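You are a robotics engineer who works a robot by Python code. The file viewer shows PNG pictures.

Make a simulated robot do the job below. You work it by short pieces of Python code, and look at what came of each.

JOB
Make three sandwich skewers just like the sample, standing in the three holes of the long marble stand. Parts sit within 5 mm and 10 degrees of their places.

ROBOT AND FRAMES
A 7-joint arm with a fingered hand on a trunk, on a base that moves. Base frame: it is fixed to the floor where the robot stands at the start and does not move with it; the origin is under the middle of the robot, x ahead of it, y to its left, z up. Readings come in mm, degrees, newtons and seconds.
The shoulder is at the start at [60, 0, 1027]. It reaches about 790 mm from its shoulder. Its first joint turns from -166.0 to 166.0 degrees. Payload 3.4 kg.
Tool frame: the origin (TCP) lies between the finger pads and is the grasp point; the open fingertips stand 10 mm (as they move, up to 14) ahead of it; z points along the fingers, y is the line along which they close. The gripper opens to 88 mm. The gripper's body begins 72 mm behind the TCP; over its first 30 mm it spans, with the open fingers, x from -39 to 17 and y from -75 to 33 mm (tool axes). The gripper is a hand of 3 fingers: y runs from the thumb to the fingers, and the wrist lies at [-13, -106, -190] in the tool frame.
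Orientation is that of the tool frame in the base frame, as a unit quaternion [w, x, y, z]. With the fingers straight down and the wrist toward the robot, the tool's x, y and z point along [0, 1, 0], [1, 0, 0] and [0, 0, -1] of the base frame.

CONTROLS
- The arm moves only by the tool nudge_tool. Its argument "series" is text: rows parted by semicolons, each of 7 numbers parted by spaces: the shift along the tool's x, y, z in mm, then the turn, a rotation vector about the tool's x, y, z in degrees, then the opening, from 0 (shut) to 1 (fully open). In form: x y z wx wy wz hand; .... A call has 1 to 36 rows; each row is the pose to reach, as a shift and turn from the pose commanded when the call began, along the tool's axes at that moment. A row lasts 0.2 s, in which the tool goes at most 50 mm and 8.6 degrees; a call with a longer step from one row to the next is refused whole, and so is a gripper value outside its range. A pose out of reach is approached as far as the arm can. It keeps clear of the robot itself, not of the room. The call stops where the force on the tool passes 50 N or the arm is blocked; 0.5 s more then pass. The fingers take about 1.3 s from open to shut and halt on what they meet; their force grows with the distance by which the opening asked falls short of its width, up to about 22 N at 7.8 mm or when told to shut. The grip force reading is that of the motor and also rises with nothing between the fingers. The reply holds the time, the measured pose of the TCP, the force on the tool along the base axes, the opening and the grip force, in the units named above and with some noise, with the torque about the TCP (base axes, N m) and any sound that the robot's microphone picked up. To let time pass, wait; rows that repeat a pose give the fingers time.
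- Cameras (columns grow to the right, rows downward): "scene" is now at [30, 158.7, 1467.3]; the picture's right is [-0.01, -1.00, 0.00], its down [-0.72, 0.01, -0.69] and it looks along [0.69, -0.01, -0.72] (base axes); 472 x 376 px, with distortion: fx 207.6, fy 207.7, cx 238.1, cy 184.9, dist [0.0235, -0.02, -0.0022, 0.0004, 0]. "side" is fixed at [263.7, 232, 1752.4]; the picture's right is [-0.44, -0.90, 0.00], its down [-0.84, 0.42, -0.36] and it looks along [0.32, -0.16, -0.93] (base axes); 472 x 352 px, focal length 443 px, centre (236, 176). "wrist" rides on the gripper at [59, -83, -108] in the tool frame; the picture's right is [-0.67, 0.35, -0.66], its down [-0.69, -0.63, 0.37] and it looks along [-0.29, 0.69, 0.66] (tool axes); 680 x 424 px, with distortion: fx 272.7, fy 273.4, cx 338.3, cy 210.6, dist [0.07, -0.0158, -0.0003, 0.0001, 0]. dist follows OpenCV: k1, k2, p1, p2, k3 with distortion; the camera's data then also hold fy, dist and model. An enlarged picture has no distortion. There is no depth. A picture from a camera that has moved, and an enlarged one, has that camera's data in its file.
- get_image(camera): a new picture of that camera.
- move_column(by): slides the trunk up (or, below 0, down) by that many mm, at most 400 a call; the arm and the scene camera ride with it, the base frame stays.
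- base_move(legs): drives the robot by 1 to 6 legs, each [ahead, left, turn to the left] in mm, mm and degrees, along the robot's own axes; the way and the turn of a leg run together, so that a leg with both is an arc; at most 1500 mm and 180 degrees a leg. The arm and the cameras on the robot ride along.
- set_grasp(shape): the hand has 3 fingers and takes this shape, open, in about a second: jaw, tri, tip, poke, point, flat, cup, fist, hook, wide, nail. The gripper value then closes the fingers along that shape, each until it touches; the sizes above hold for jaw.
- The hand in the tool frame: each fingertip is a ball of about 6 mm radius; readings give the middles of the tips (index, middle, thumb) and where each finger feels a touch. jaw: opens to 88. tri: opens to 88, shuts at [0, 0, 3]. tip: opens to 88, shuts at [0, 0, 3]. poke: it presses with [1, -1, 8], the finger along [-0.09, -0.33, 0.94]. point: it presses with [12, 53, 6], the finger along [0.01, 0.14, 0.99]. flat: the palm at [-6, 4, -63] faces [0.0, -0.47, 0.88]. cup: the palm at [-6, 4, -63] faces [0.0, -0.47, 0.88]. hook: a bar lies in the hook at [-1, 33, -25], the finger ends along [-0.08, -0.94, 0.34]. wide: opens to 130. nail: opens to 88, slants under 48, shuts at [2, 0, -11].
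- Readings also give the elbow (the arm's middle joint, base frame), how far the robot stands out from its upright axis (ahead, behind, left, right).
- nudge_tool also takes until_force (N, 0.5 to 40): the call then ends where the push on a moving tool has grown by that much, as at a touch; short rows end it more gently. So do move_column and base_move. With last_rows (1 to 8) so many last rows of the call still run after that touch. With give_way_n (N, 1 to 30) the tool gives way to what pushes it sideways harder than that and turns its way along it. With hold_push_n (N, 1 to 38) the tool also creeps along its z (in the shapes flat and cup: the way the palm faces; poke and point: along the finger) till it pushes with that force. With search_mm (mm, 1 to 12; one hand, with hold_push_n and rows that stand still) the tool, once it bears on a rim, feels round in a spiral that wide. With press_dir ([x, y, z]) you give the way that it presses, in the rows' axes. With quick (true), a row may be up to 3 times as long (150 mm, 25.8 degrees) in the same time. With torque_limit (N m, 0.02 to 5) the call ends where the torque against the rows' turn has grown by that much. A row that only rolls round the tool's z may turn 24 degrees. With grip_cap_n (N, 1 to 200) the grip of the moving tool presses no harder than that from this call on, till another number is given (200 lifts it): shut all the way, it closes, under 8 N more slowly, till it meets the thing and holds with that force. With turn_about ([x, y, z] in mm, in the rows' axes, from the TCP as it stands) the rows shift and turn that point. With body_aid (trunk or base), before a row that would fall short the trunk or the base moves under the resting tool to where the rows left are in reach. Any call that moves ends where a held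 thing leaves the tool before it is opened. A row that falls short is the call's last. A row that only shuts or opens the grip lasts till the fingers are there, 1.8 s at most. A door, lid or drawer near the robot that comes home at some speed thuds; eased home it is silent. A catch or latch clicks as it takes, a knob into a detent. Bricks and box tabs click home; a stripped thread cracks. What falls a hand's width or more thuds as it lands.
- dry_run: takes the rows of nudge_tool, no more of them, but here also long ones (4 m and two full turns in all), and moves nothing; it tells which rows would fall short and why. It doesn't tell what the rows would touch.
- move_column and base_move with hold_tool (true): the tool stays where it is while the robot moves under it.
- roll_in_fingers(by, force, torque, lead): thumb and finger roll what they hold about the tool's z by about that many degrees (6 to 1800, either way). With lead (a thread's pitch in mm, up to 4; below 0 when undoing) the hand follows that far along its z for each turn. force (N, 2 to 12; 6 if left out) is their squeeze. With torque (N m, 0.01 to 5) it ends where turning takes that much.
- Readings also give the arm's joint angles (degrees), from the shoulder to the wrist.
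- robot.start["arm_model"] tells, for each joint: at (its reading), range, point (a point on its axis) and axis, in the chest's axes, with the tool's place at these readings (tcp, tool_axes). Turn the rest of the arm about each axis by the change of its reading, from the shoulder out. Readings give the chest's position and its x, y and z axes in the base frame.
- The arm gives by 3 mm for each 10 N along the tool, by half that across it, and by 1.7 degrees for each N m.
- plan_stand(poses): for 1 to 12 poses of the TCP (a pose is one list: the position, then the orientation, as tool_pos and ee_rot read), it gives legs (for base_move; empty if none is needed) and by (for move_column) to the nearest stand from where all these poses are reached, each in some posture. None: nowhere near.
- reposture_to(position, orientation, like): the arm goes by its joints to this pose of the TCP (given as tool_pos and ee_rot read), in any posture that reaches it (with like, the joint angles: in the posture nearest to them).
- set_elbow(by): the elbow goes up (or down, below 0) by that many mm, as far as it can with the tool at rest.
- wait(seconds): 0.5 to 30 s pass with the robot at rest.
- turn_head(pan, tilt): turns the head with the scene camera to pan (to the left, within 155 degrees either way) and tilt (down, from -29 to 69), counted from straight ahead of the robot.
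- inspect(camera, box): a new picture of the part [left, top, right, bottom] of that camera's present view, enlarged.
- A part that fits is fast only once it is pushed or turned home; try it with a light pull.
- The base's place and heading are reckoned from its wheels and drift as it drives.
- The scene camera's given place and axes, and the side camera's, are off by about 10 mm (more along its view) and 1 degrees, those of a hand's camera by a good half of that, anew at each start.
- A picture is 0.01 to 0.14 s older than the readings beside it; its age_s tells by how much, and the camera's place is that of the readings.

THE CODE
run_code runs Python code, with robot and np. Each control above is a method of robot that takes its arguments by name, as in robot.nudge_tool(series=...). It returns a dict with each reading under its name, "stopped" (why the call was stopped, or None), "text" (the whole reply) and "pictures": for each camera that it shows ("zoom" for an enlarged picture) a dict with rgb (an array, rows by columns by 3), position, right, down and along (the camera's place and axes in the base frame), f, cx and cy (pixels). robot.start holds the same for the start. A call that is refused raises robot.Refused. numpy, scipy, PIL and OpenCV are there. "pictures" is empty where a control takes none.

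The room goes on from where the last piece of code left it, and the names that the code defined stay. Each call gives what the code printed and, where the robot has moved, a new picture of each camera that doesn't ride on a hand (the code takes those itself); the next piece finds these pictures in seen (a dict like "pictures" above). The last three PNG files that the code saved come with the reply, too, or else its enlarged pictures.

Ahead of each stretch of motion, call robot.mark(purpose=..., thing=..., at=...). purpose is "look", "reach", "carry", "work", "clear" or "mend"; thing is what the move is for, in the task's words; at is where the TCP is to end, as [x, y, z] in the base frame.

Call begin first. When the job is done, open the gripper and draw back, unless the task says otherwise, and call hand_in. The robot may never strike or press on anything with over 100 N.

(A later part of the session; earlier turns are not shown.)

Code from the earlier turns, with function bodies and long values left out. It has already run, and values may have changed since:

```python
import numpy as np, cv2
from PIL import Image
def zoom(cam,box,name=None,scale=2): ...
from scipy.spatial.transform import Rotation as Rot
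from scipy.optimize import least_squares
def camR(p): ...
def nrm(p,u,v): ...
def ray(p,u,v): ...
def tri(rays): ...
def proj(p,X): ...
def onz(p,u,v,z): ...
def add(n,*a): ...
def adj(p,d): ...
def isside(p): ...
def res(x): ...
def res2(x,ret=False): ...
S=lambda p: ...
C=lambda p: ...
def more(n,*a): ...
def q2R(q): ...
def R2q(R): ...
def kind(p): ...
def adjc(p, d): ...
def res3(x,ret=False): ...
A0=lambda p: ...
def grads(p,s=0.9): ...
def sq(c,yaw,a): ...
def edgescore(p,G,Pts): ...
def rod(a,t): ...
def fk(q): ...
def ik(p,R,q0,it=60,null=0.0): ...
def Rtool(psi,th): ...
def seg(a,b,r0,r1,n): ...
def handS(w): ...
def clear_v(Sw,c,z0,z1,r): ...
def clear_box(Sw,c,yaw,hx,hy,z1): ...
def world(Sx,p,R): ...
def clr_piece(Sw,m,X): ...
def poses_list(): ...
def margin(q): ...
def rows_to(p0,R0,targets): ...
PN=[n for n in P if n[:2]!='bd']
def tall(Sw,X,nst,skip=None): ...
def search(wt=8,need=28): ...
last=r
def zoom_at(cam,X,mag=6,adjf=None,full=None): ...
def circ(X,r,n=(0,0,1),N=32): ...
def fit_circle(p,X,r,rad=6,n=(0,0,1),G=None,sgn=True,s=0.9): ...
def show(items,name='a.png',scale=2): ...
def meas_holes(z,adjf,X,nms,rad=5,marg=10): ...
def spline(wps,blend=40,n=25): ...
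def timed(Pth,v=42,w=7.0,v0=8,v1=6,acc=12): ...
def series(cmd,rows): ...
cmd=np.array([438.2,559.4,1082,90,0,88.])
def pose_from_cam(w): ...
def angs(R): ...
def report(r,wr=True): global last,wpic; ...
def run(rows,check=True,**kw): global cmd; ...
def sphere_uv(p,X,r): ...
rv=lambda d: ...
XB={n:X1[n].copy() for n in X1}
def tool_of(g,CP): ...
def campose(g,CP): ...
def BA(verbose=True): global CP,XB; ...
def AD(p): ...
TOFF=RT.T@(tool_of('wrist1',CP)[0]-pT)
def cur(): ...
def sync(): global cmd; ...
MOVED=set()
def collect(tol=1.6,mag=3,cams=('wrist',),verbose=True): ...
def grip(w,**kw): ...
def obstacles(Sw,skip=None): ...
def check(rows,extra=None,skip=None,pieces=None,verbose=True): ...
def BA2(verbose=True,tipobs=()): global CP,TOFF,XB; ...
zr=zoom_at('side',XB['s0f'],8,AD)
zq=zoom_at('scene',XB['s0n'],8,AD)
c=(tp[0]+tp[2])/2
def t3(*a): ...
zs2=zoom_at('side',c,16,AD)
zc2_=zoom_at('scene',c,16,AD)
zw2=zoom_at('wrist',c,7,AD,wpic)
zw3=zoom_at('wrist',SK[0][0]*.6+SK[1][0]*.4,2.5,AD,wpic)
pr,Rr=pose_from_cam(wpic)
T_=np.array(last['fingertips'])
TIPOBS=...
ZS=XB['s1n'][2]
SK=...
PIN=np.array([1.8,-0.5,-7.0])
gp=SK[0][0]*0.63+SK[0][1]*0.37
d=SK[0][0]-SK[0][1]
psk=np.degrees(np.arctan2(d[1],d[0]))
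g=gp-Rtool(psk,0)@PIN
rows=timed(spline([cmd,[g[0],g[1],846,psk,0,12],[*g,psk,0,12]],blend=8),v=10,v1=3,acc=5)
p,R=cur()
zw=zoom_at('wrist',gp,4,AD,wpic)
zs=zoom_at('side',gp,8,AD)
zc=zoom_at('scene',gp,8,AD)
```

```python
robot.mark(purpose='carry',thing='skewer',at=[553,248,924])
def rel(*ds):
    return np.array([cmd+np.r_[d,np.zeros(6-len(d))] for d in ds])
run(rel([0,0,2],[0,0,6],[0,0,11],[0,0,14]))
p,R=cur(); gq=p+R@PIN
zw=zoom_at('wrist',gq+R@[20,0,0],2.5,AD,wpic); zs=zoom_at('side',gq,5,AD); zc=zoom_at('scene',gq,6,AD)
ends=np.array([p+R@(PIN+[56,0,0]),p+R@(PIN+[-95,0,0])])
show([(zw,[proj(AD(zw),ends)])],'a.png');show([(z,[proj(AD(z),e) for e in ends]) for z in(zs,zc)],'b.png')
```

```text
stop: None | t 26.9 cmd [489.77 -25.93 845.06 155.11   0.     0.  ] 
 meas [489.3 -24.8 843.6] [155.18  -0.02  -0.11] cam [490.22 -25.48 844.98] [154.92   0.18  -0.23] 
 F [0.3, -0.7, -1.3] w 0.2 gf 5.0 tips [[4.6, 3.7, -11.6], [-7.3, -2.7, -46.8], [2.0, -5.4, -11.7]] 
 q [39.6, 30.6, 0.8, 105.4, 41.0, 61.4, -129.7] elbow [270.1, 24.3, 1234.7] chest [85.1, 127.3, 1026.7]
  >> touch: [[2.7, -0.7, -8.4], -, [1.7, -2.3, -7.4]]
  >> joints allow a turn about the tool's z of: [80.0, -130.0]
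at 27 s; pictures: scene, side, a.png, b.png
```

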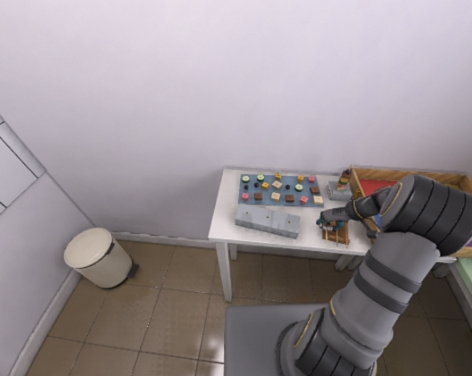

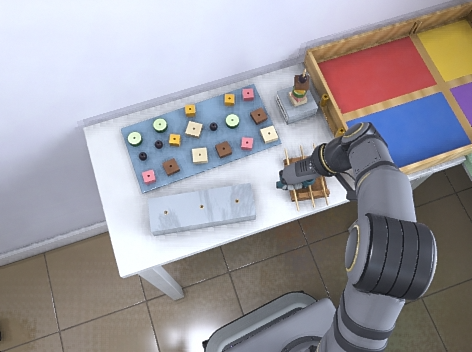

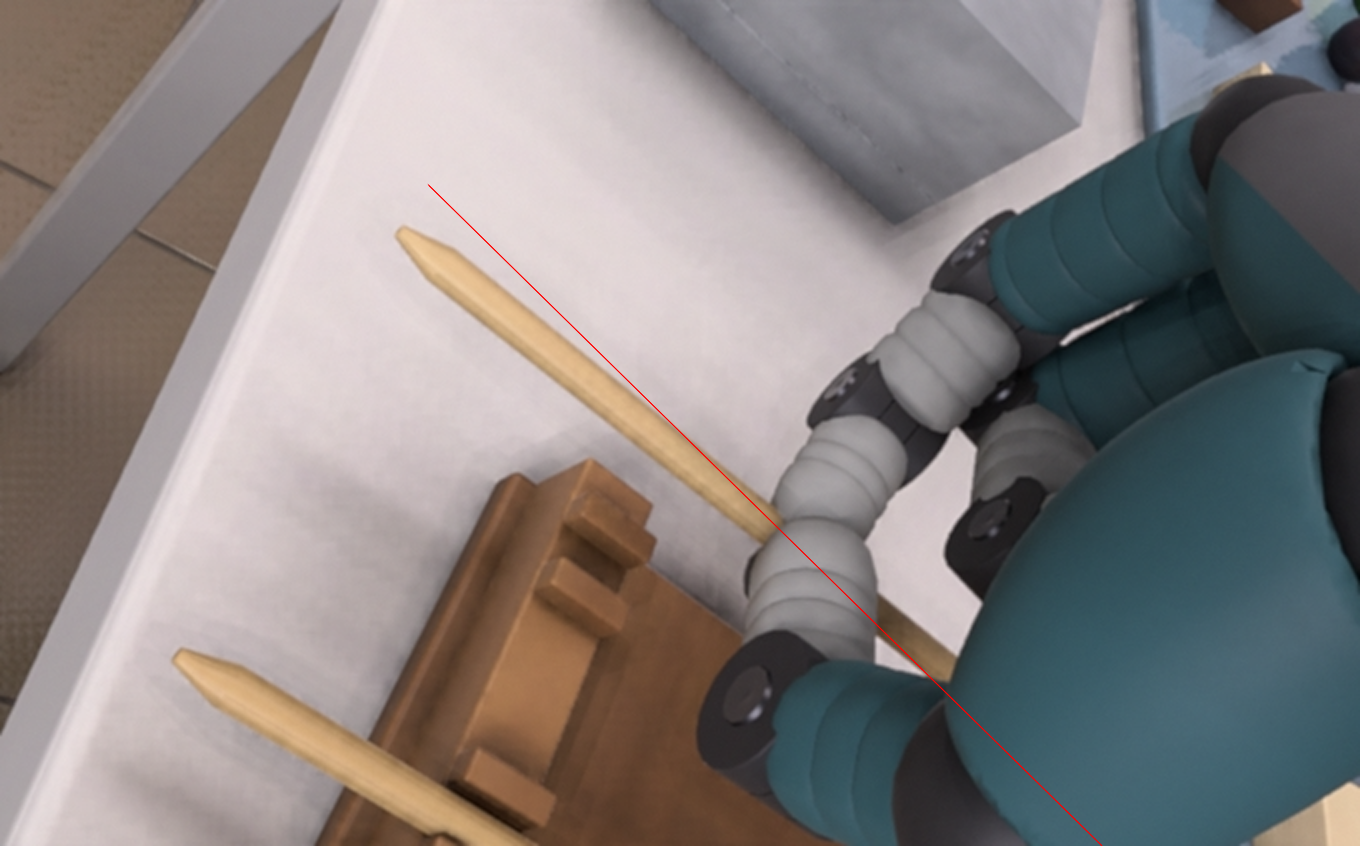

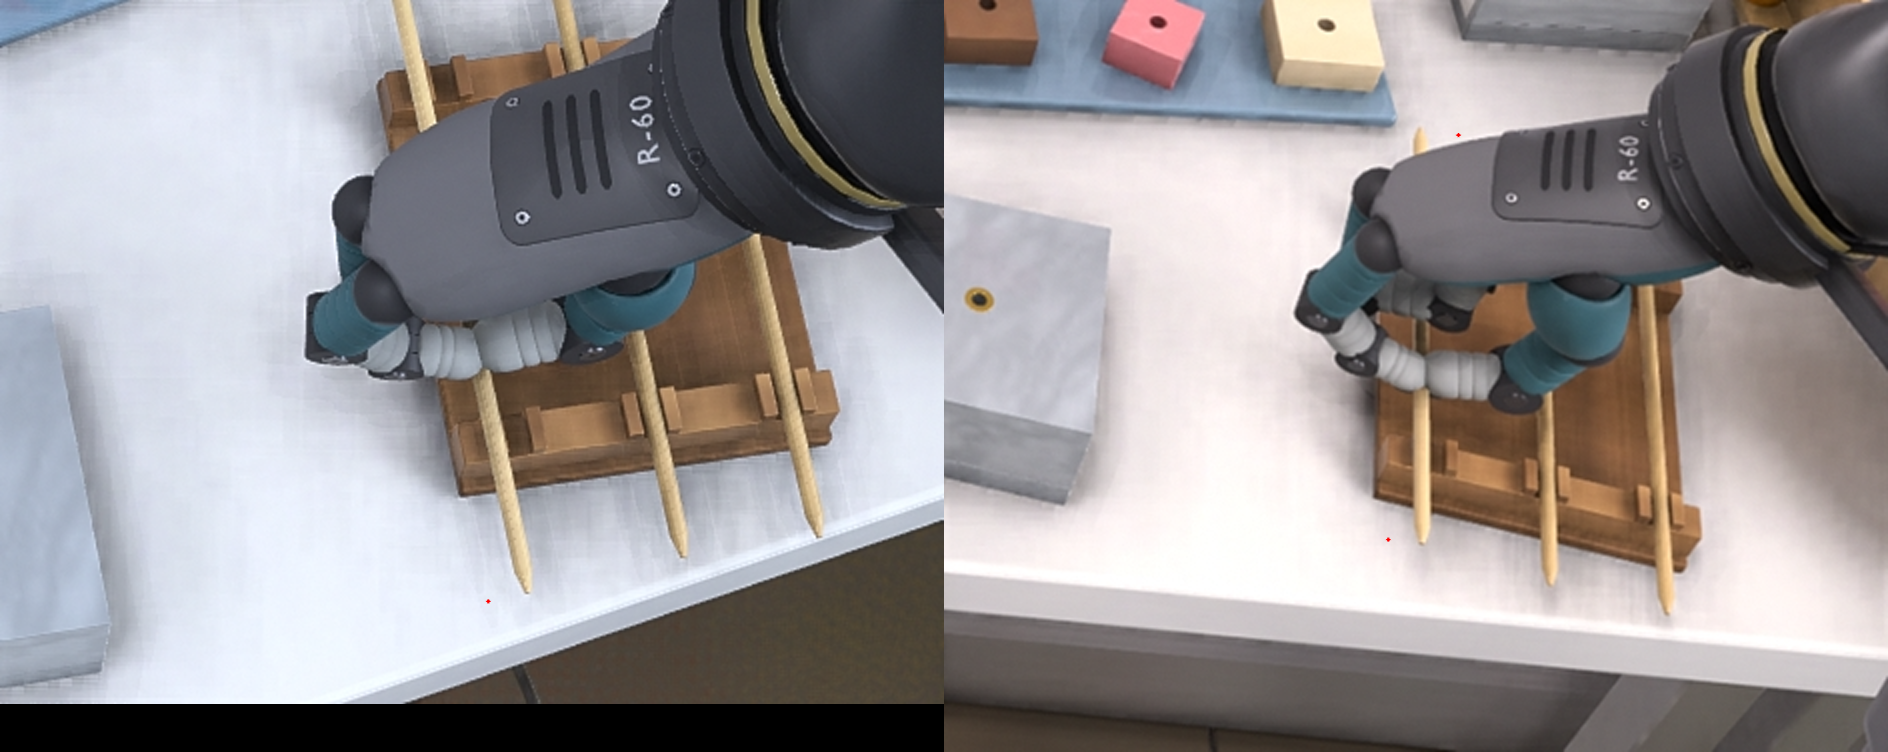

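```python
p,R=cur()
n_,e1=t3((zw,401,232),(zs,528,592),(zc,1423-944,543)); print(R.T@(n_-p),e1)
o_,d_=ray(AD(zc),(1421-944)/2,129/2); ts=np.linspace(500,900,4001); Q=o_+np.outer(ts,d_); k=np.argsort(np.abs(np.linalg.norm(Q-n_,axis=1)-150.5))[:6]; print([(R.T@(Q[i]-p)).round(1) for i in k])
box=None
def wbox(z,full=None):
    return z
BW=[225,170,445,310]
zA=robot.inspect(camera='wrist',box=BW)['pictures']['zoom']
r=robot.wait(seconds=2); report(r)
zB=robot.inspect(camera='wrist',box=BW)['pictures']['zoom']
show([(zA,[]),(zB,[])],'a.png',1)
Image.fromarray(cv2.resize((zA['rgb']//2+zB['rgb']//2),None,fx=2,fy=2)).save('b.png')
```

```text
[56.73 -8.76 -9.33] [0.18 0.15 0.04]
[array([-92.5,  10.2,  -5.5]), array([  44.2,   34. , -153.1]), array([  44.1,   33.9, -153. ]), array([-92.6,  10.2,  -5.4]), array([-92.4,  10.2,  -5.5]), array([  44.2,   34. , -153.2])]
stop: None | t 28.9 cmd [489.77 -25.93 845.06 155.11   0.     0.  ] 
 meas [489.  -24.9 843.7] [155.18  -0.02  -0.11] cam [489.84 -25.58 845.09] [154.92   0.18  -0.22] 
 F [0.3, -0.2, -0.2] w 0.2 gf 4.7 tips [[4.6, 3.7, -11.6], [-7.3, -2.7, -46.8], [2.0, -5.4, -11.7]] 
 q [39.6, 30.6, 0.8, 105.5, 41.0, 61.4, -129.8] elbow [270.1, 24.3, 1234.7] chest [85.1, 127.3, 1026.7]
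  >> mean force: [-0.02, 0.07, -0.06]
  >> touch: [[2.3, -1.4, -8.7], -, [1.6, -1.5, -8.3]]
at 29 s; pictures: scene, side, a.png, b.png
```

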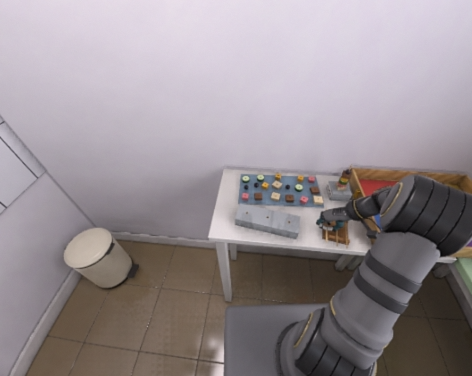

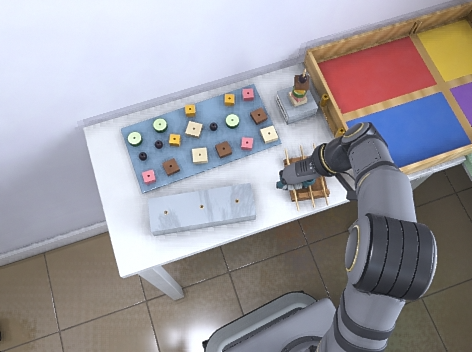

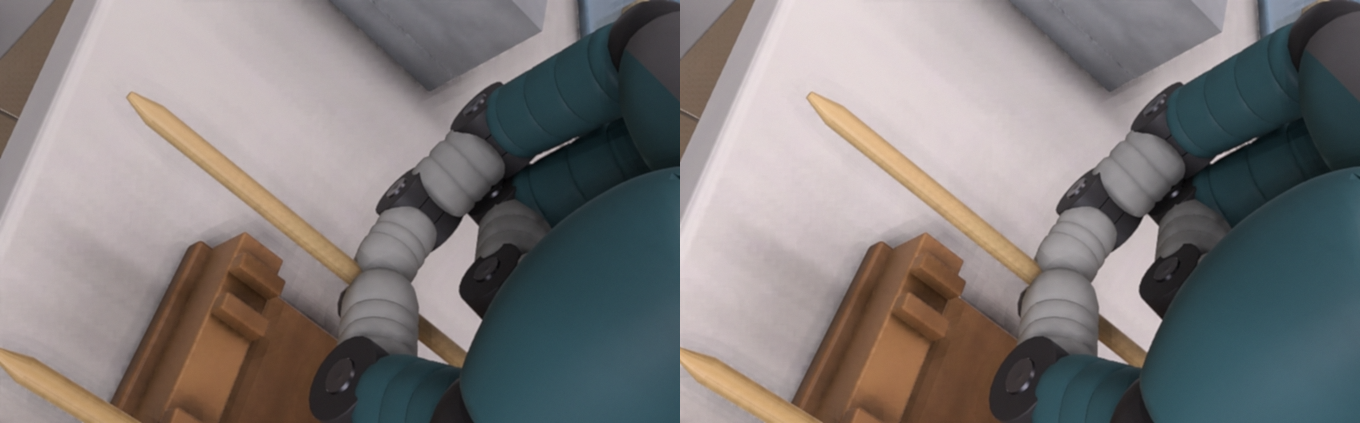

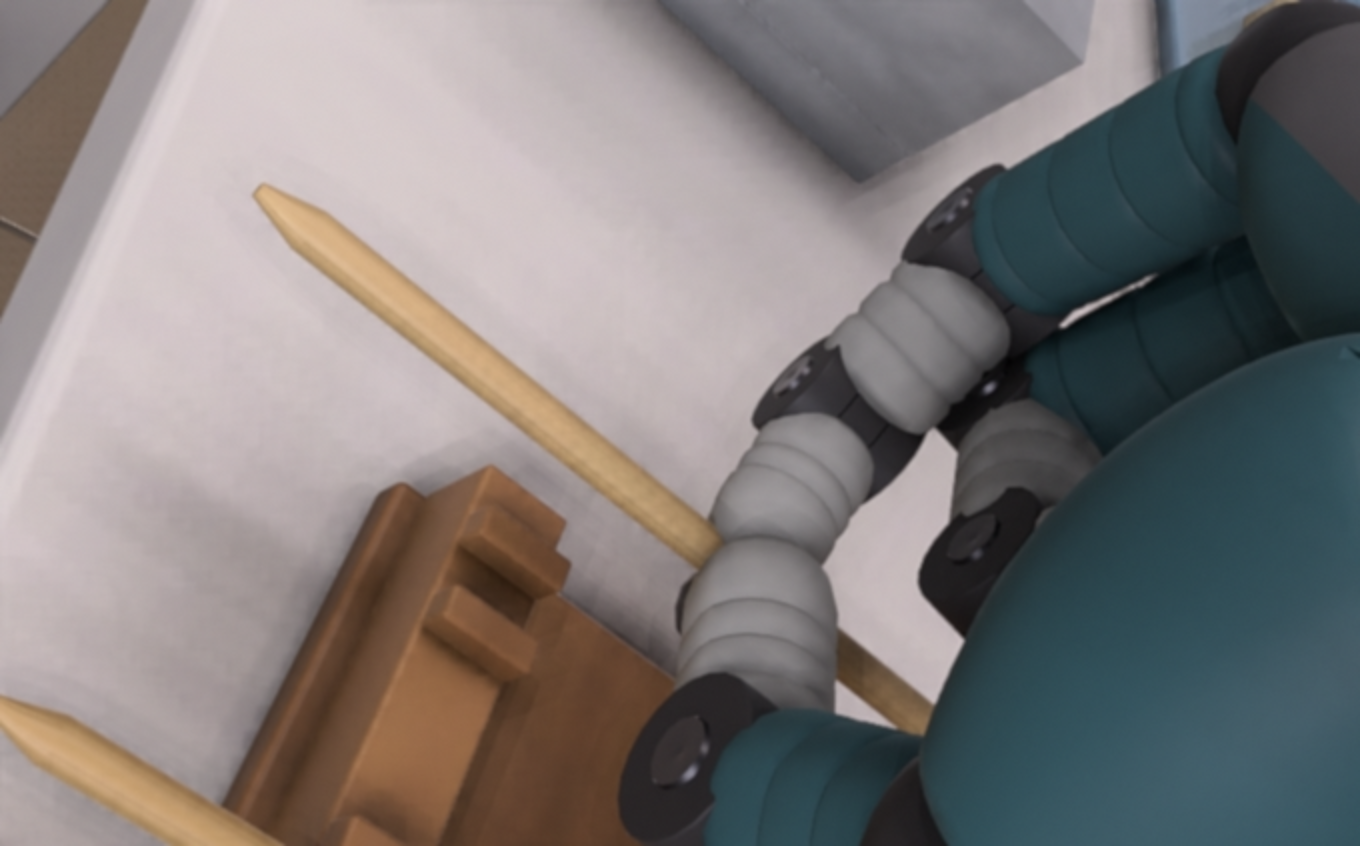

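```python
def Rp(c): return Rtool(c[3],c[4])@rv([0,0,c[6] if len(c)>6 else 0])
def pad(c): 
    c=np.array(c,float); return np.r_[c,np.zeros(7-len(c))]
_spline=spline
def spline(wps,blend=40,n=25): return _spline([pad(w) for w in wps],blend,n)
def timed(Pth,v=42,w=7.0,v0=8,v1=6,acc=12):
    d=np.diff(Pth,axis=0); Rs=Rot.from_matrix([Rp(c) for c in Pth]); an=np.degrees((Rs[1:]*Rs[:-1].inv()).magnitude())
    L=np.maximum(np.linalg.norm(d[:,:3],axis=1),an*v/w)+1e-9; s=np.r_[0,np.cumsum(L)]
    vel=np.minimum(v,np.minimum(np.sqrt((v0/2)**2+2*acc*s),np.sqrt((v1/2)**2+2*acc*0.7*(s[-1]-s))))
    t=np.r_[0,np.cumsum(L/((vel[1:]+vel[:-1])/2))]; N=max(1,int(np.ceil(t[-1]))); tt=np.linspace(0,t[-1],N+1)[1:]
    return np.stack([np.interp(tt,t,Pth[:,k]) for k in range(Pth.shape[1])],1)
def series(cmd,rows):
    return rows_to(np.array(cmd[:3]),Rp(cmd),[(r[:3],Rp(r),np.clip(r[5]/88,0,1)) for r in rows])
def rel(*ds): return np.array([cmd+pad(d) for d in ds])
def check(rows,extra=None,skip=None,pieces=None,verbose=True):
    q=np.array(last['joint angles'],float); ch=np.array(last['chest position']); worst={}; qs=[]; prev=cmd
    for i,r in enumerate(rows):
        for t in(0.5,1):
            x=prev+(r-prev)*t; R=Rp(x); q,e=ik(x[:3]-ch,R,q,it=12); pts=fk(q)[2]+ch
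            Hs=handS(max(x[5],last['width'] if x[5]==0 else 0))
            if last['shape']=='nail': Hs[:20,2]-=13*np.clip(1+(Hs[:20,2]-3)/60,0,1)
            Sw=world(Hs,x[:3],R); Sw=np.vstack([Sw,np.array(seg(pts[5],pts[3],42,55,9))])
            for tag,S_ in(('hand',Sw),('held',None if extra is None else world(extra,x[:3],R))):
                if S_ is None: continue
                c=obstacles(S_,skip)
                if pieces is not None: c['pieces']=min([clr_piece(S_,m,XB) for m in PN if m not in MOVED and m!=pieces]+[999])
                for k,v in c.items():
                    if v<worst.get((tag,k),(999,))[0]: worst[tag,k]=(round(v),i)
        qs.append(np.r_[q,e]); prev=r
    if verbose: print('n',len(rows),'clear',{k:v for k,v in worst.items() if v[0]<45},'\n q_end',np.round(qs[-1]),'min margin',np.min([margin(a[:7]) for a in qs],0).round(),'max e',np.max(qs,0)[7].round(1))
    return worst
cmd=pad(cmd)
def cur():
    p,R=pose_from_cam(wpic); return (p+R@TOFF+np.array(last['tool_pos']))/2,R
def upright(hi,lo):
    u=(hi-lo)/np.linalg.norm(hi-lo); rho=-np.degrees(np.arctan2(u[1],u[0])); v=rv([0,0,rho])@u; return np.degrees(np.arctan2(v[0],-v[2])),rho
HI=np.array([56.7,-8.8,-9.3]);LO=np.array([-92.5,10.2,-5.5]); th,rho=upright(HI,LO); print(th,rho)
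SKW=np.array(seg(LO,HI,2,2,16)); sync(); H=XB['H0']; c=cmd
e=pad([0,0,0,95,th,0,rho]); e[:3]=H+[0,0,12]-Rp(e)@LO
rows=timed(spline([c,[c[0],c[1],878,c[3],0,0],[515,110,980,116,40,0,rho/2],e+pad([0,0,20]),e],blend=[22,120,14]),v=34,w=6,v0=6,acc=7)
check(rows,SKW,pieces='')
robot.mark(purpose='carry',thing='skewer',at=[float(e[0]),float(e[1]),float(e[2]-42)])
run(rows)
def look_skewer(H):
    global zw,zs,zc,zs_hi,zc_hi,zw_hi
    p,R=cur(); lo=p+R@LO; hi=p+R@HI; print('lo',lo,'hi',hi)
    zw=zoom_at('wrist',(lo+H)/2,5,AD,wpic); zs=zoom_at('side',(lo+hi)/2,6,AD); zc=zoom_at('scene',(H+hi)/2,6,AD)
    show([(zw,[proj(AD(zw),lo),proj(AD(zw),H)])],'a.png');show([(z,[proj(AD(z),x) for x in(lo,hi,H)]) for z in(zs,zc)],'b.png')
look_skewer(H)
```

```text
88.55272252168798 7.257317105548038
n 25 clear {('hand', 'table'): (30, 0), ('hand', 'rack'): (9, 0), ('held', 'stand'): (9, 24), ('held', 'table'): (30, 0), ('held', 'rack'): (9, 0), ('held', 'pieces'): (34, 0)} 
 q_end [ 26.  31.  13. 123. 101.  71. -61.   0.] min margin [124.  87. 134.  23.  63.  43.  42.] max e 0.0
stop: None | t 34.6 cmd [555.76 248.64 964.62  95.    88.55   0.     7.26] 
 meas [557.3 248.8 963.7] [94.77 88.31 -7.36] cam [557.68 250.14 963.98] [94.86 88.42 -7.37] 
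 F [-0.4, 0.1, 0.6] w 0.2 gf 5.1 tips [[2.5, 1.8, -11.4], [-7.3, -2.7, -46.8], [2.1, -7.2, -12.4]] 
 q [24.3, 31.4, 11.8, 122.8, 101.0, 71.9, -60.6] elbow [297.1, 66.1, 1231.6] chest [85.1, 127.6, 1026.4]
  >> touch: [[0.6, 0.1, -6.9], -, [1.4, -2.2, -6.4]]
  >> joints allow a turn about the tool's z of: [180.0, -180.0]
lo [556.26 241.52 871.23] hi [ 556.55  241.89 1021.68]
at 35 s; pictures: scene, side, a.png, b.png
```

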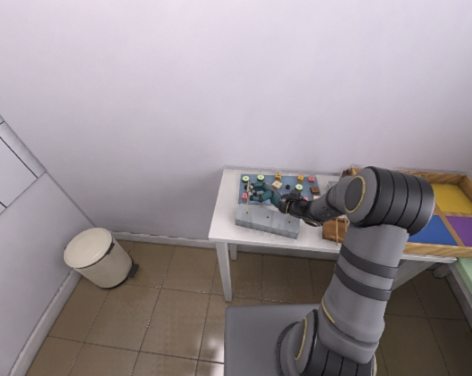

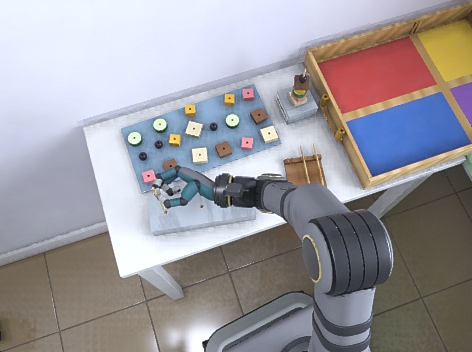

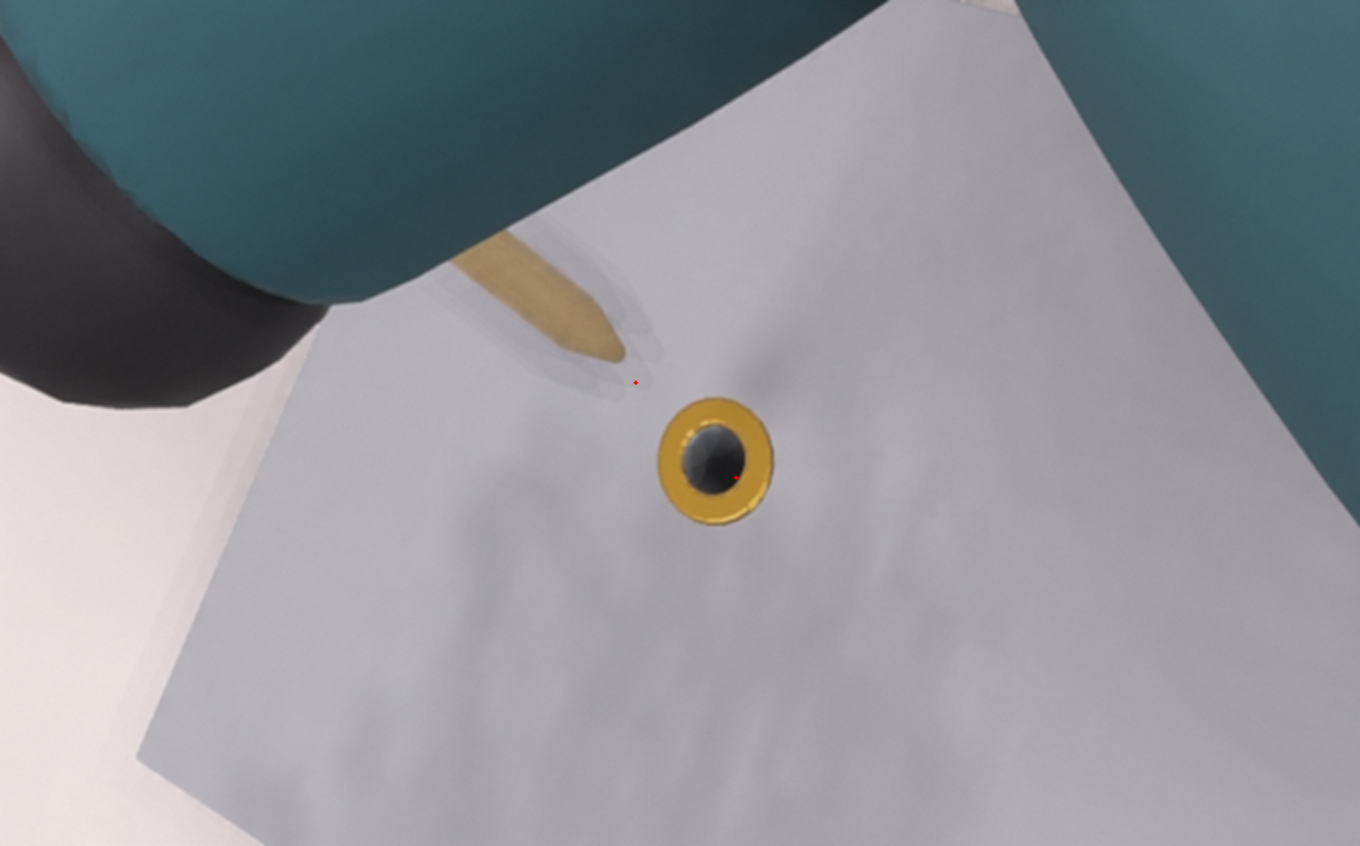

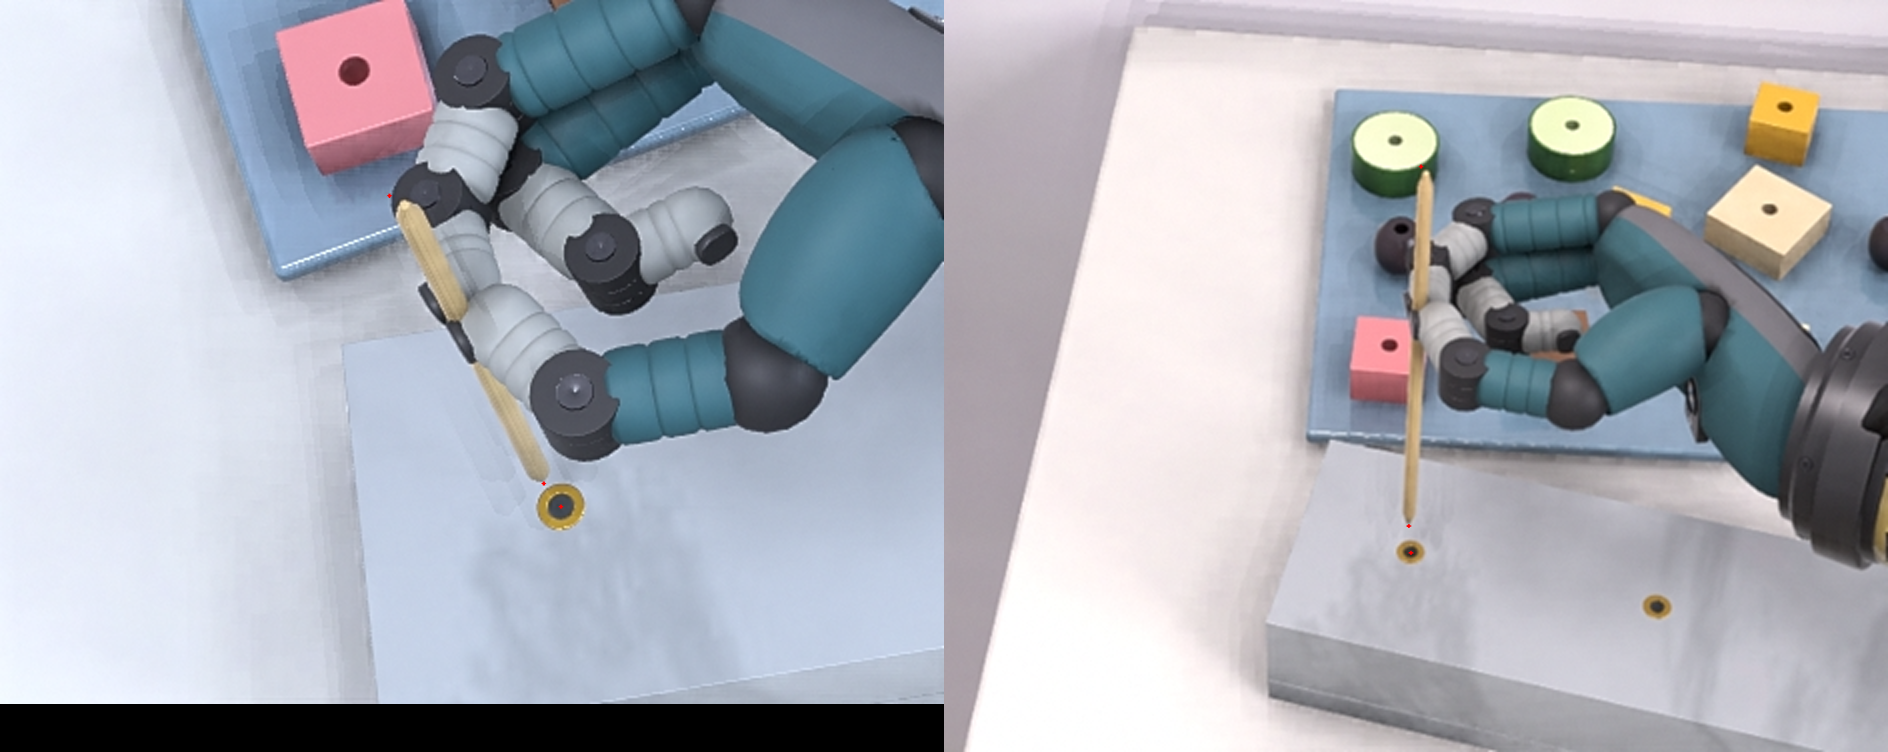

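```python
def anchor(z,X,uv):
    p=AD(z); o,d=ray(p,*uv); q=dict(p); q['position']=X-d*((X-o)@d); return q
def anchor_hole(z,h,rad=25):
    c,sc=fit_circle(AD(z),XB[h],4.3,rad if kind(z)=='wrist' else 4,sgn='brass'); q=anchor(z,XB[h],c); print(kind(z),'anchor shift',q['position']-AD(z)['position'],round(sc,1)); return q
pw,ps,pc=[anchor_hole(z,'H0') for z in(zw,zs,zc)]
lo,e1=tri([ray(pw,621/2,356/2),ray(pc,(1410-944)/2,522/2)]); hi,e2=tri([ray(ps,404/2,205/2),ray(pc,(1426-944)/2,173/2)])
print(lo-H,e1,hi-H,e2,np.linalg.norm(hi-lo),proj(ps,lo)*2)
z1=zoom_at('side',hi,16,AD);z2=zoom_at('scene',hi,16,AD);z3=zoom_at('scene',lo,16,AD);z4=zoom_at('side',lo,16,AD)
show([(z,[proj(AD(z),hi)]) for z in(z1,z2)],'a.png');show([(z,[proj(AD(z),lo),proj(AD(z),H)]) for z in(z4,z3)],'b.png')
```

```text
wrist anchor shift [-0.71 -1.13 -0.94] 4.8
side anchor shift [ 0.03 -0.01  0.01] 6.0
scene anchor shift [-0.19 -0.05 -0.14] 5.3
[ 2.07  0.33 11.82] [np.float64(0.2114903075312785), np.float64(0.21149030753126147)] [ -0.26  -0.07 161.15] [np.float64(0.05543249680053716), np.float64(0.05543249680054084)] 149.34950353911734 [[544.7  478.51]]
at 35 s; pictures: a.png, b.png
```

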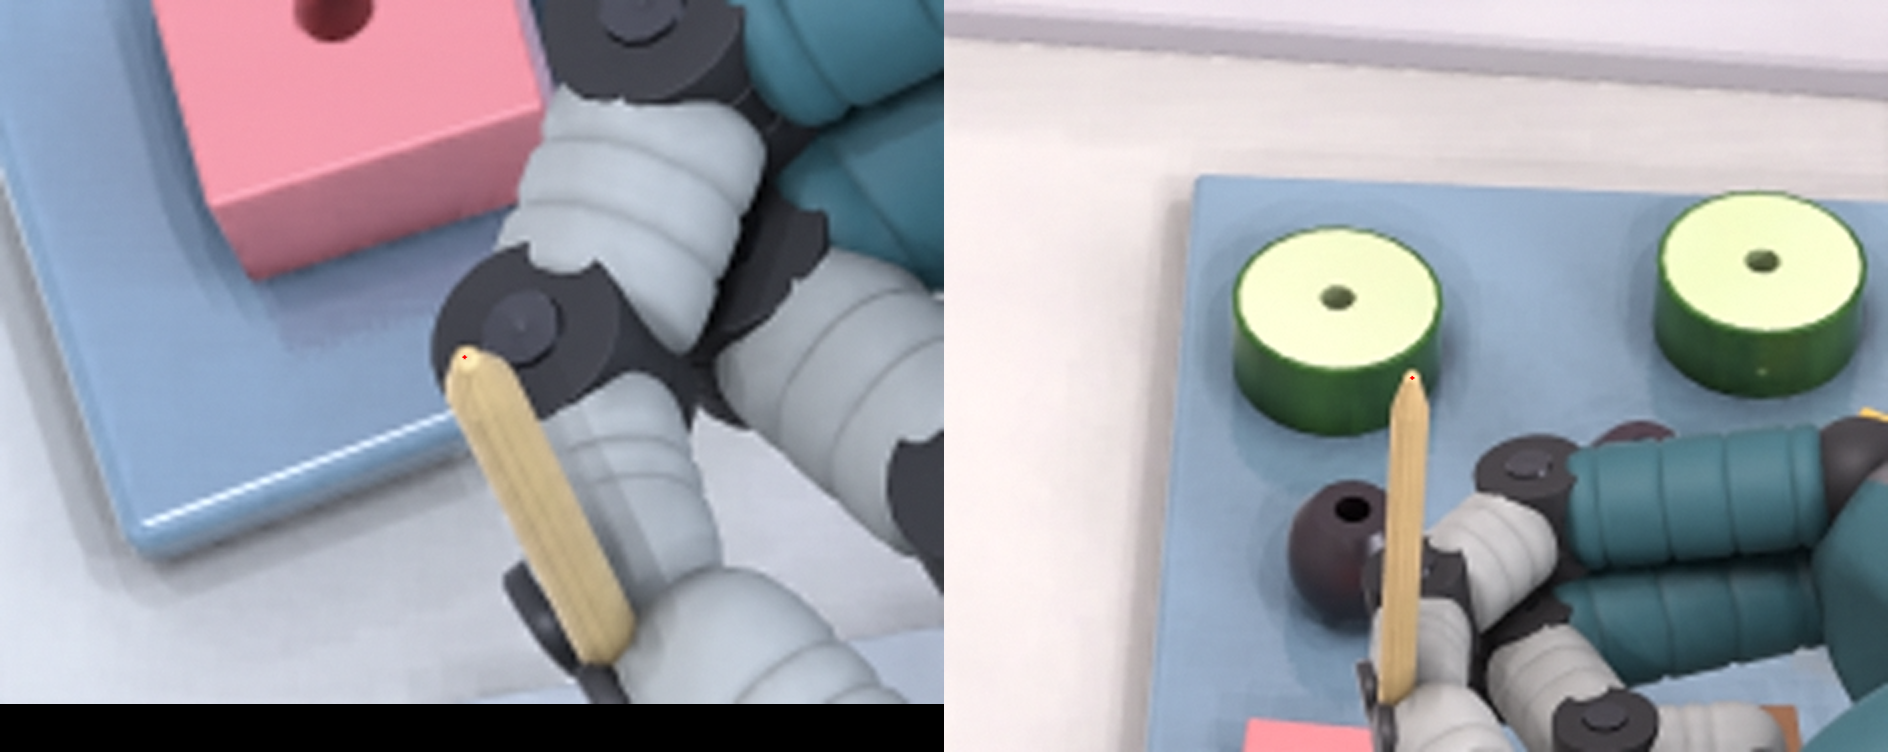

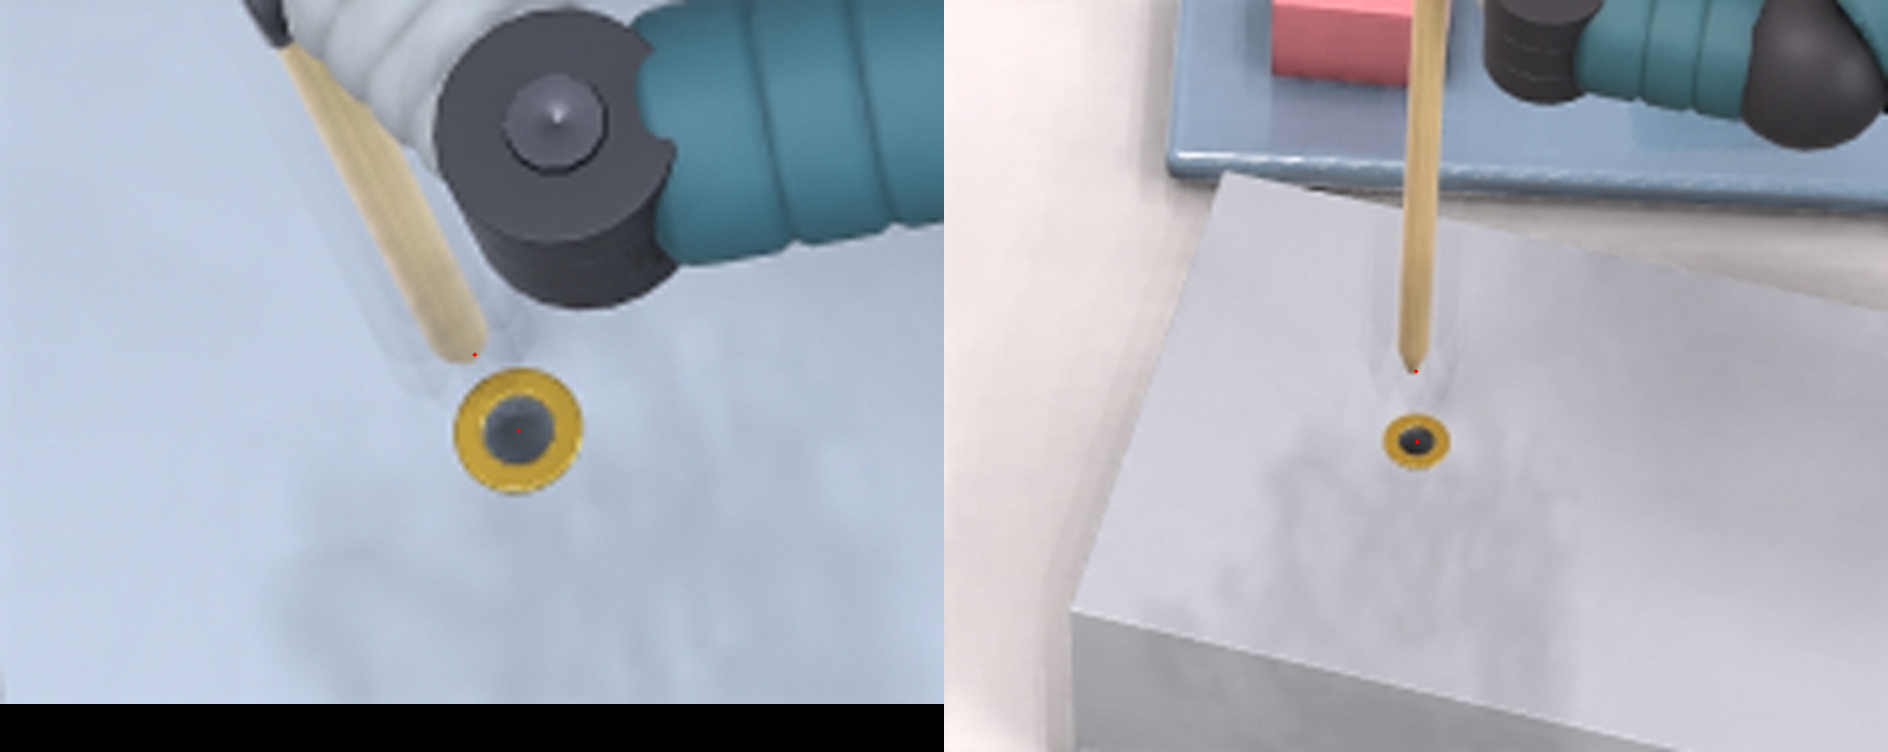

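```python
def topar(R,c0):
    s=least_squares(lambda x:Rot.from_matrix(Rp([0,0,0,x[0],x[1],0,x[2]])@R.T).as_rotvec()*57.3 ,[c0[3],c0[4],c0[6]],method='lm'); return s.x
def moved(c,shift,rot=(0,0,0),about=None):
    Q=rv(np.array(rot,float)); about=c[:3] if about is None else about; e=c.copy(); e[:3]=about+Q@(c[:3]-about)+shift; e[3],e[4],e[6]=topar(Q@Rp(c),c); return e
sync(); u=(hi-lo)/np.linalg.norm(hi-lo); rot=np.degrees(np.cross(u,[0,0,1])); print(rot)
e=moved(cmd,H+[0,0,2.2]-lo-[0,0.15,0],rot,lo); print(e-cmd)
p0_,R0_=cur(); LO=R0_.T@(lo-p0_); HI=R0_.T@(hi-p0_); print(LO,HI)
d=e-cmd; m=np.array([1,1,0,1,1,1,1]); 
run(np.array([cmd+d*m*a+d*(1-m)*b for a,b in((.6,.3),(1,.7),(1,1))]))
look_skewer(H)
```

```text
[-0.16  0.89  0.  ]
[-0.63 -0.23 -9.66  0.02 -0.08  0.    0.9 ]
[-92.1   10.8   -6.07] [ 55.63 -10.7  -10.38]
stop: None | t 35.7 cmd [556.68 249.47 954.42  95.02  88.48   0.     8.16] 
 meas [555.8 248.7 954.3] [94.77 88.45 -8.04] cam [555.93 248.74 953.85] [94.88 88.49 -8.19] 
 F [-0.1, -0.3, -0.1] w 0.2 gf 4.5 tips [[4.9, 1.8, -10.3], [-6.9, -1.9, -47.5], [3.4, -6.6, -11.4]] 
 q [24.2, 32.8, 11.6, 122.6, 101.0, 71.7, -61.2] elbow [300.1, 63.3, 1227.6] chest [85.2, 127.6, 1026.4]
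  >> touch: [-, -, [4.3, -1.4, -5.4]]
  >> joints allow a turn about the tool's z of: [180.0, -180.0]
lo [554.   240.26 861.81] hi [ 553.83  239.86 1011.16]
at 36 s; pictures: scene, side, a.png, b.png
```

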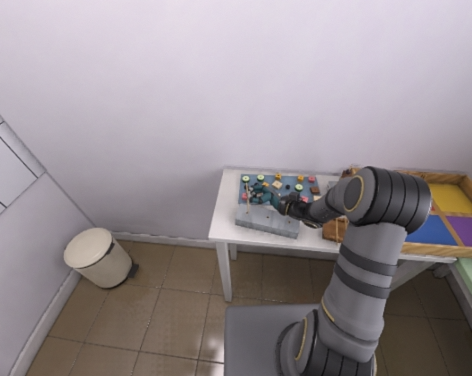

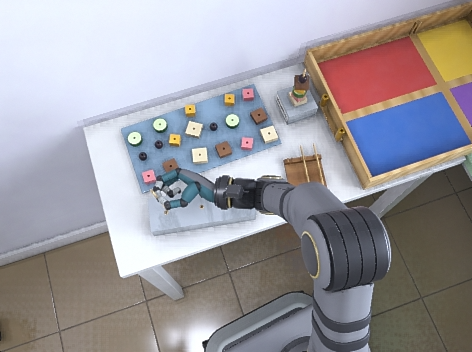

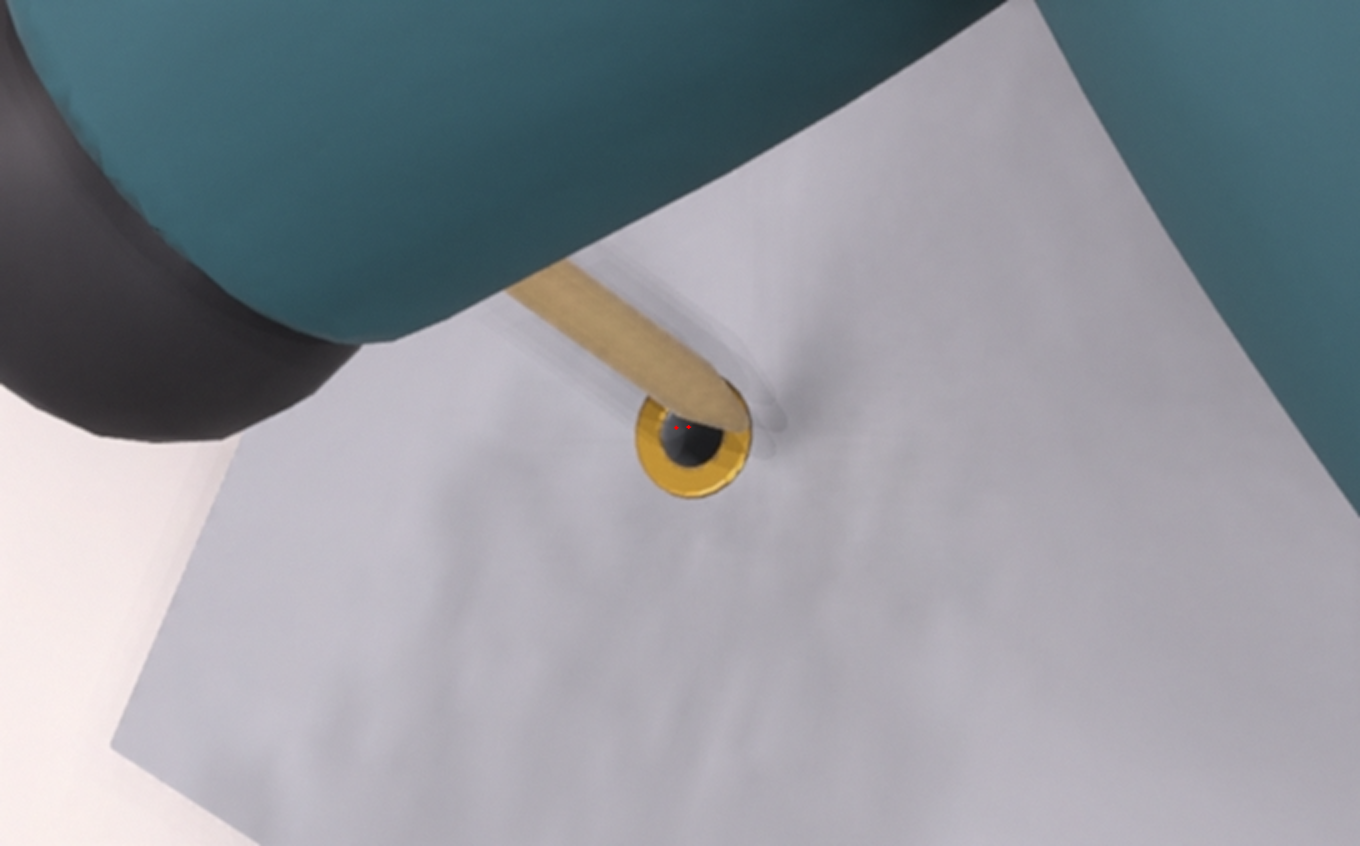

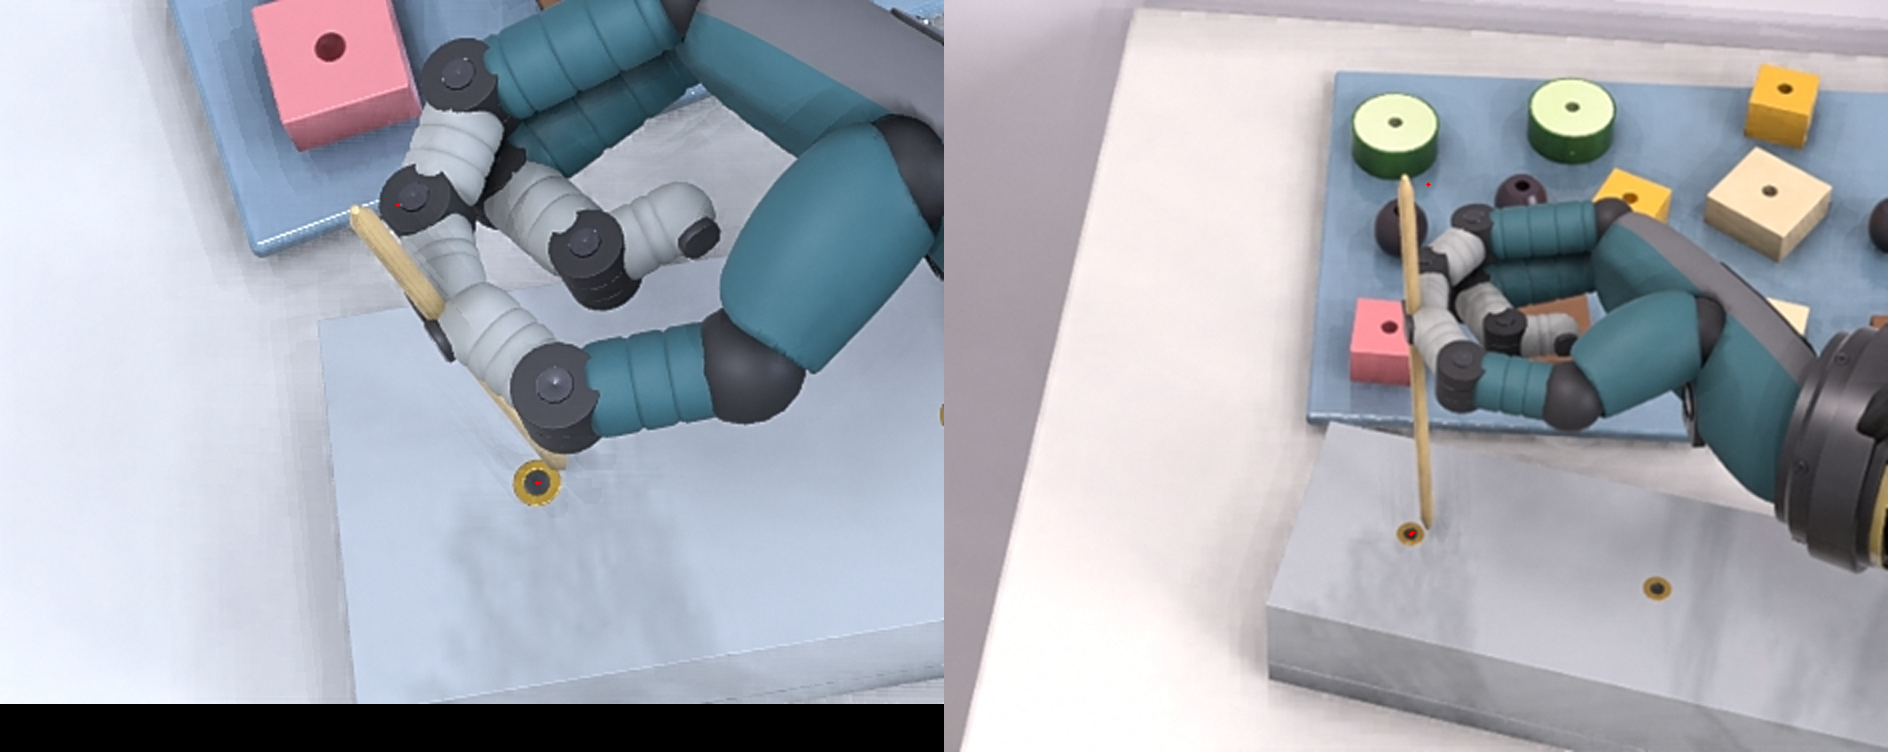

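```python
zw_old,zs_old,zc_old=zw,zs,zc
wpic=robot.get_image(camera='wrist')['pictures']['wrist']
look_skewer(H)
p,R=cur(); z1=zoom_at('side',p+R@PIN,18,AD);z2=zoom_at('scene',p+R@PIN,18,AD); show([(z1,[]),(z2,[])],'c.png')
```

```text
lo [554.   240.26 861.81] hi [ 553.83  239.86 1011.16]
at 36 s; pictures: a.png, b.png, c.png
```

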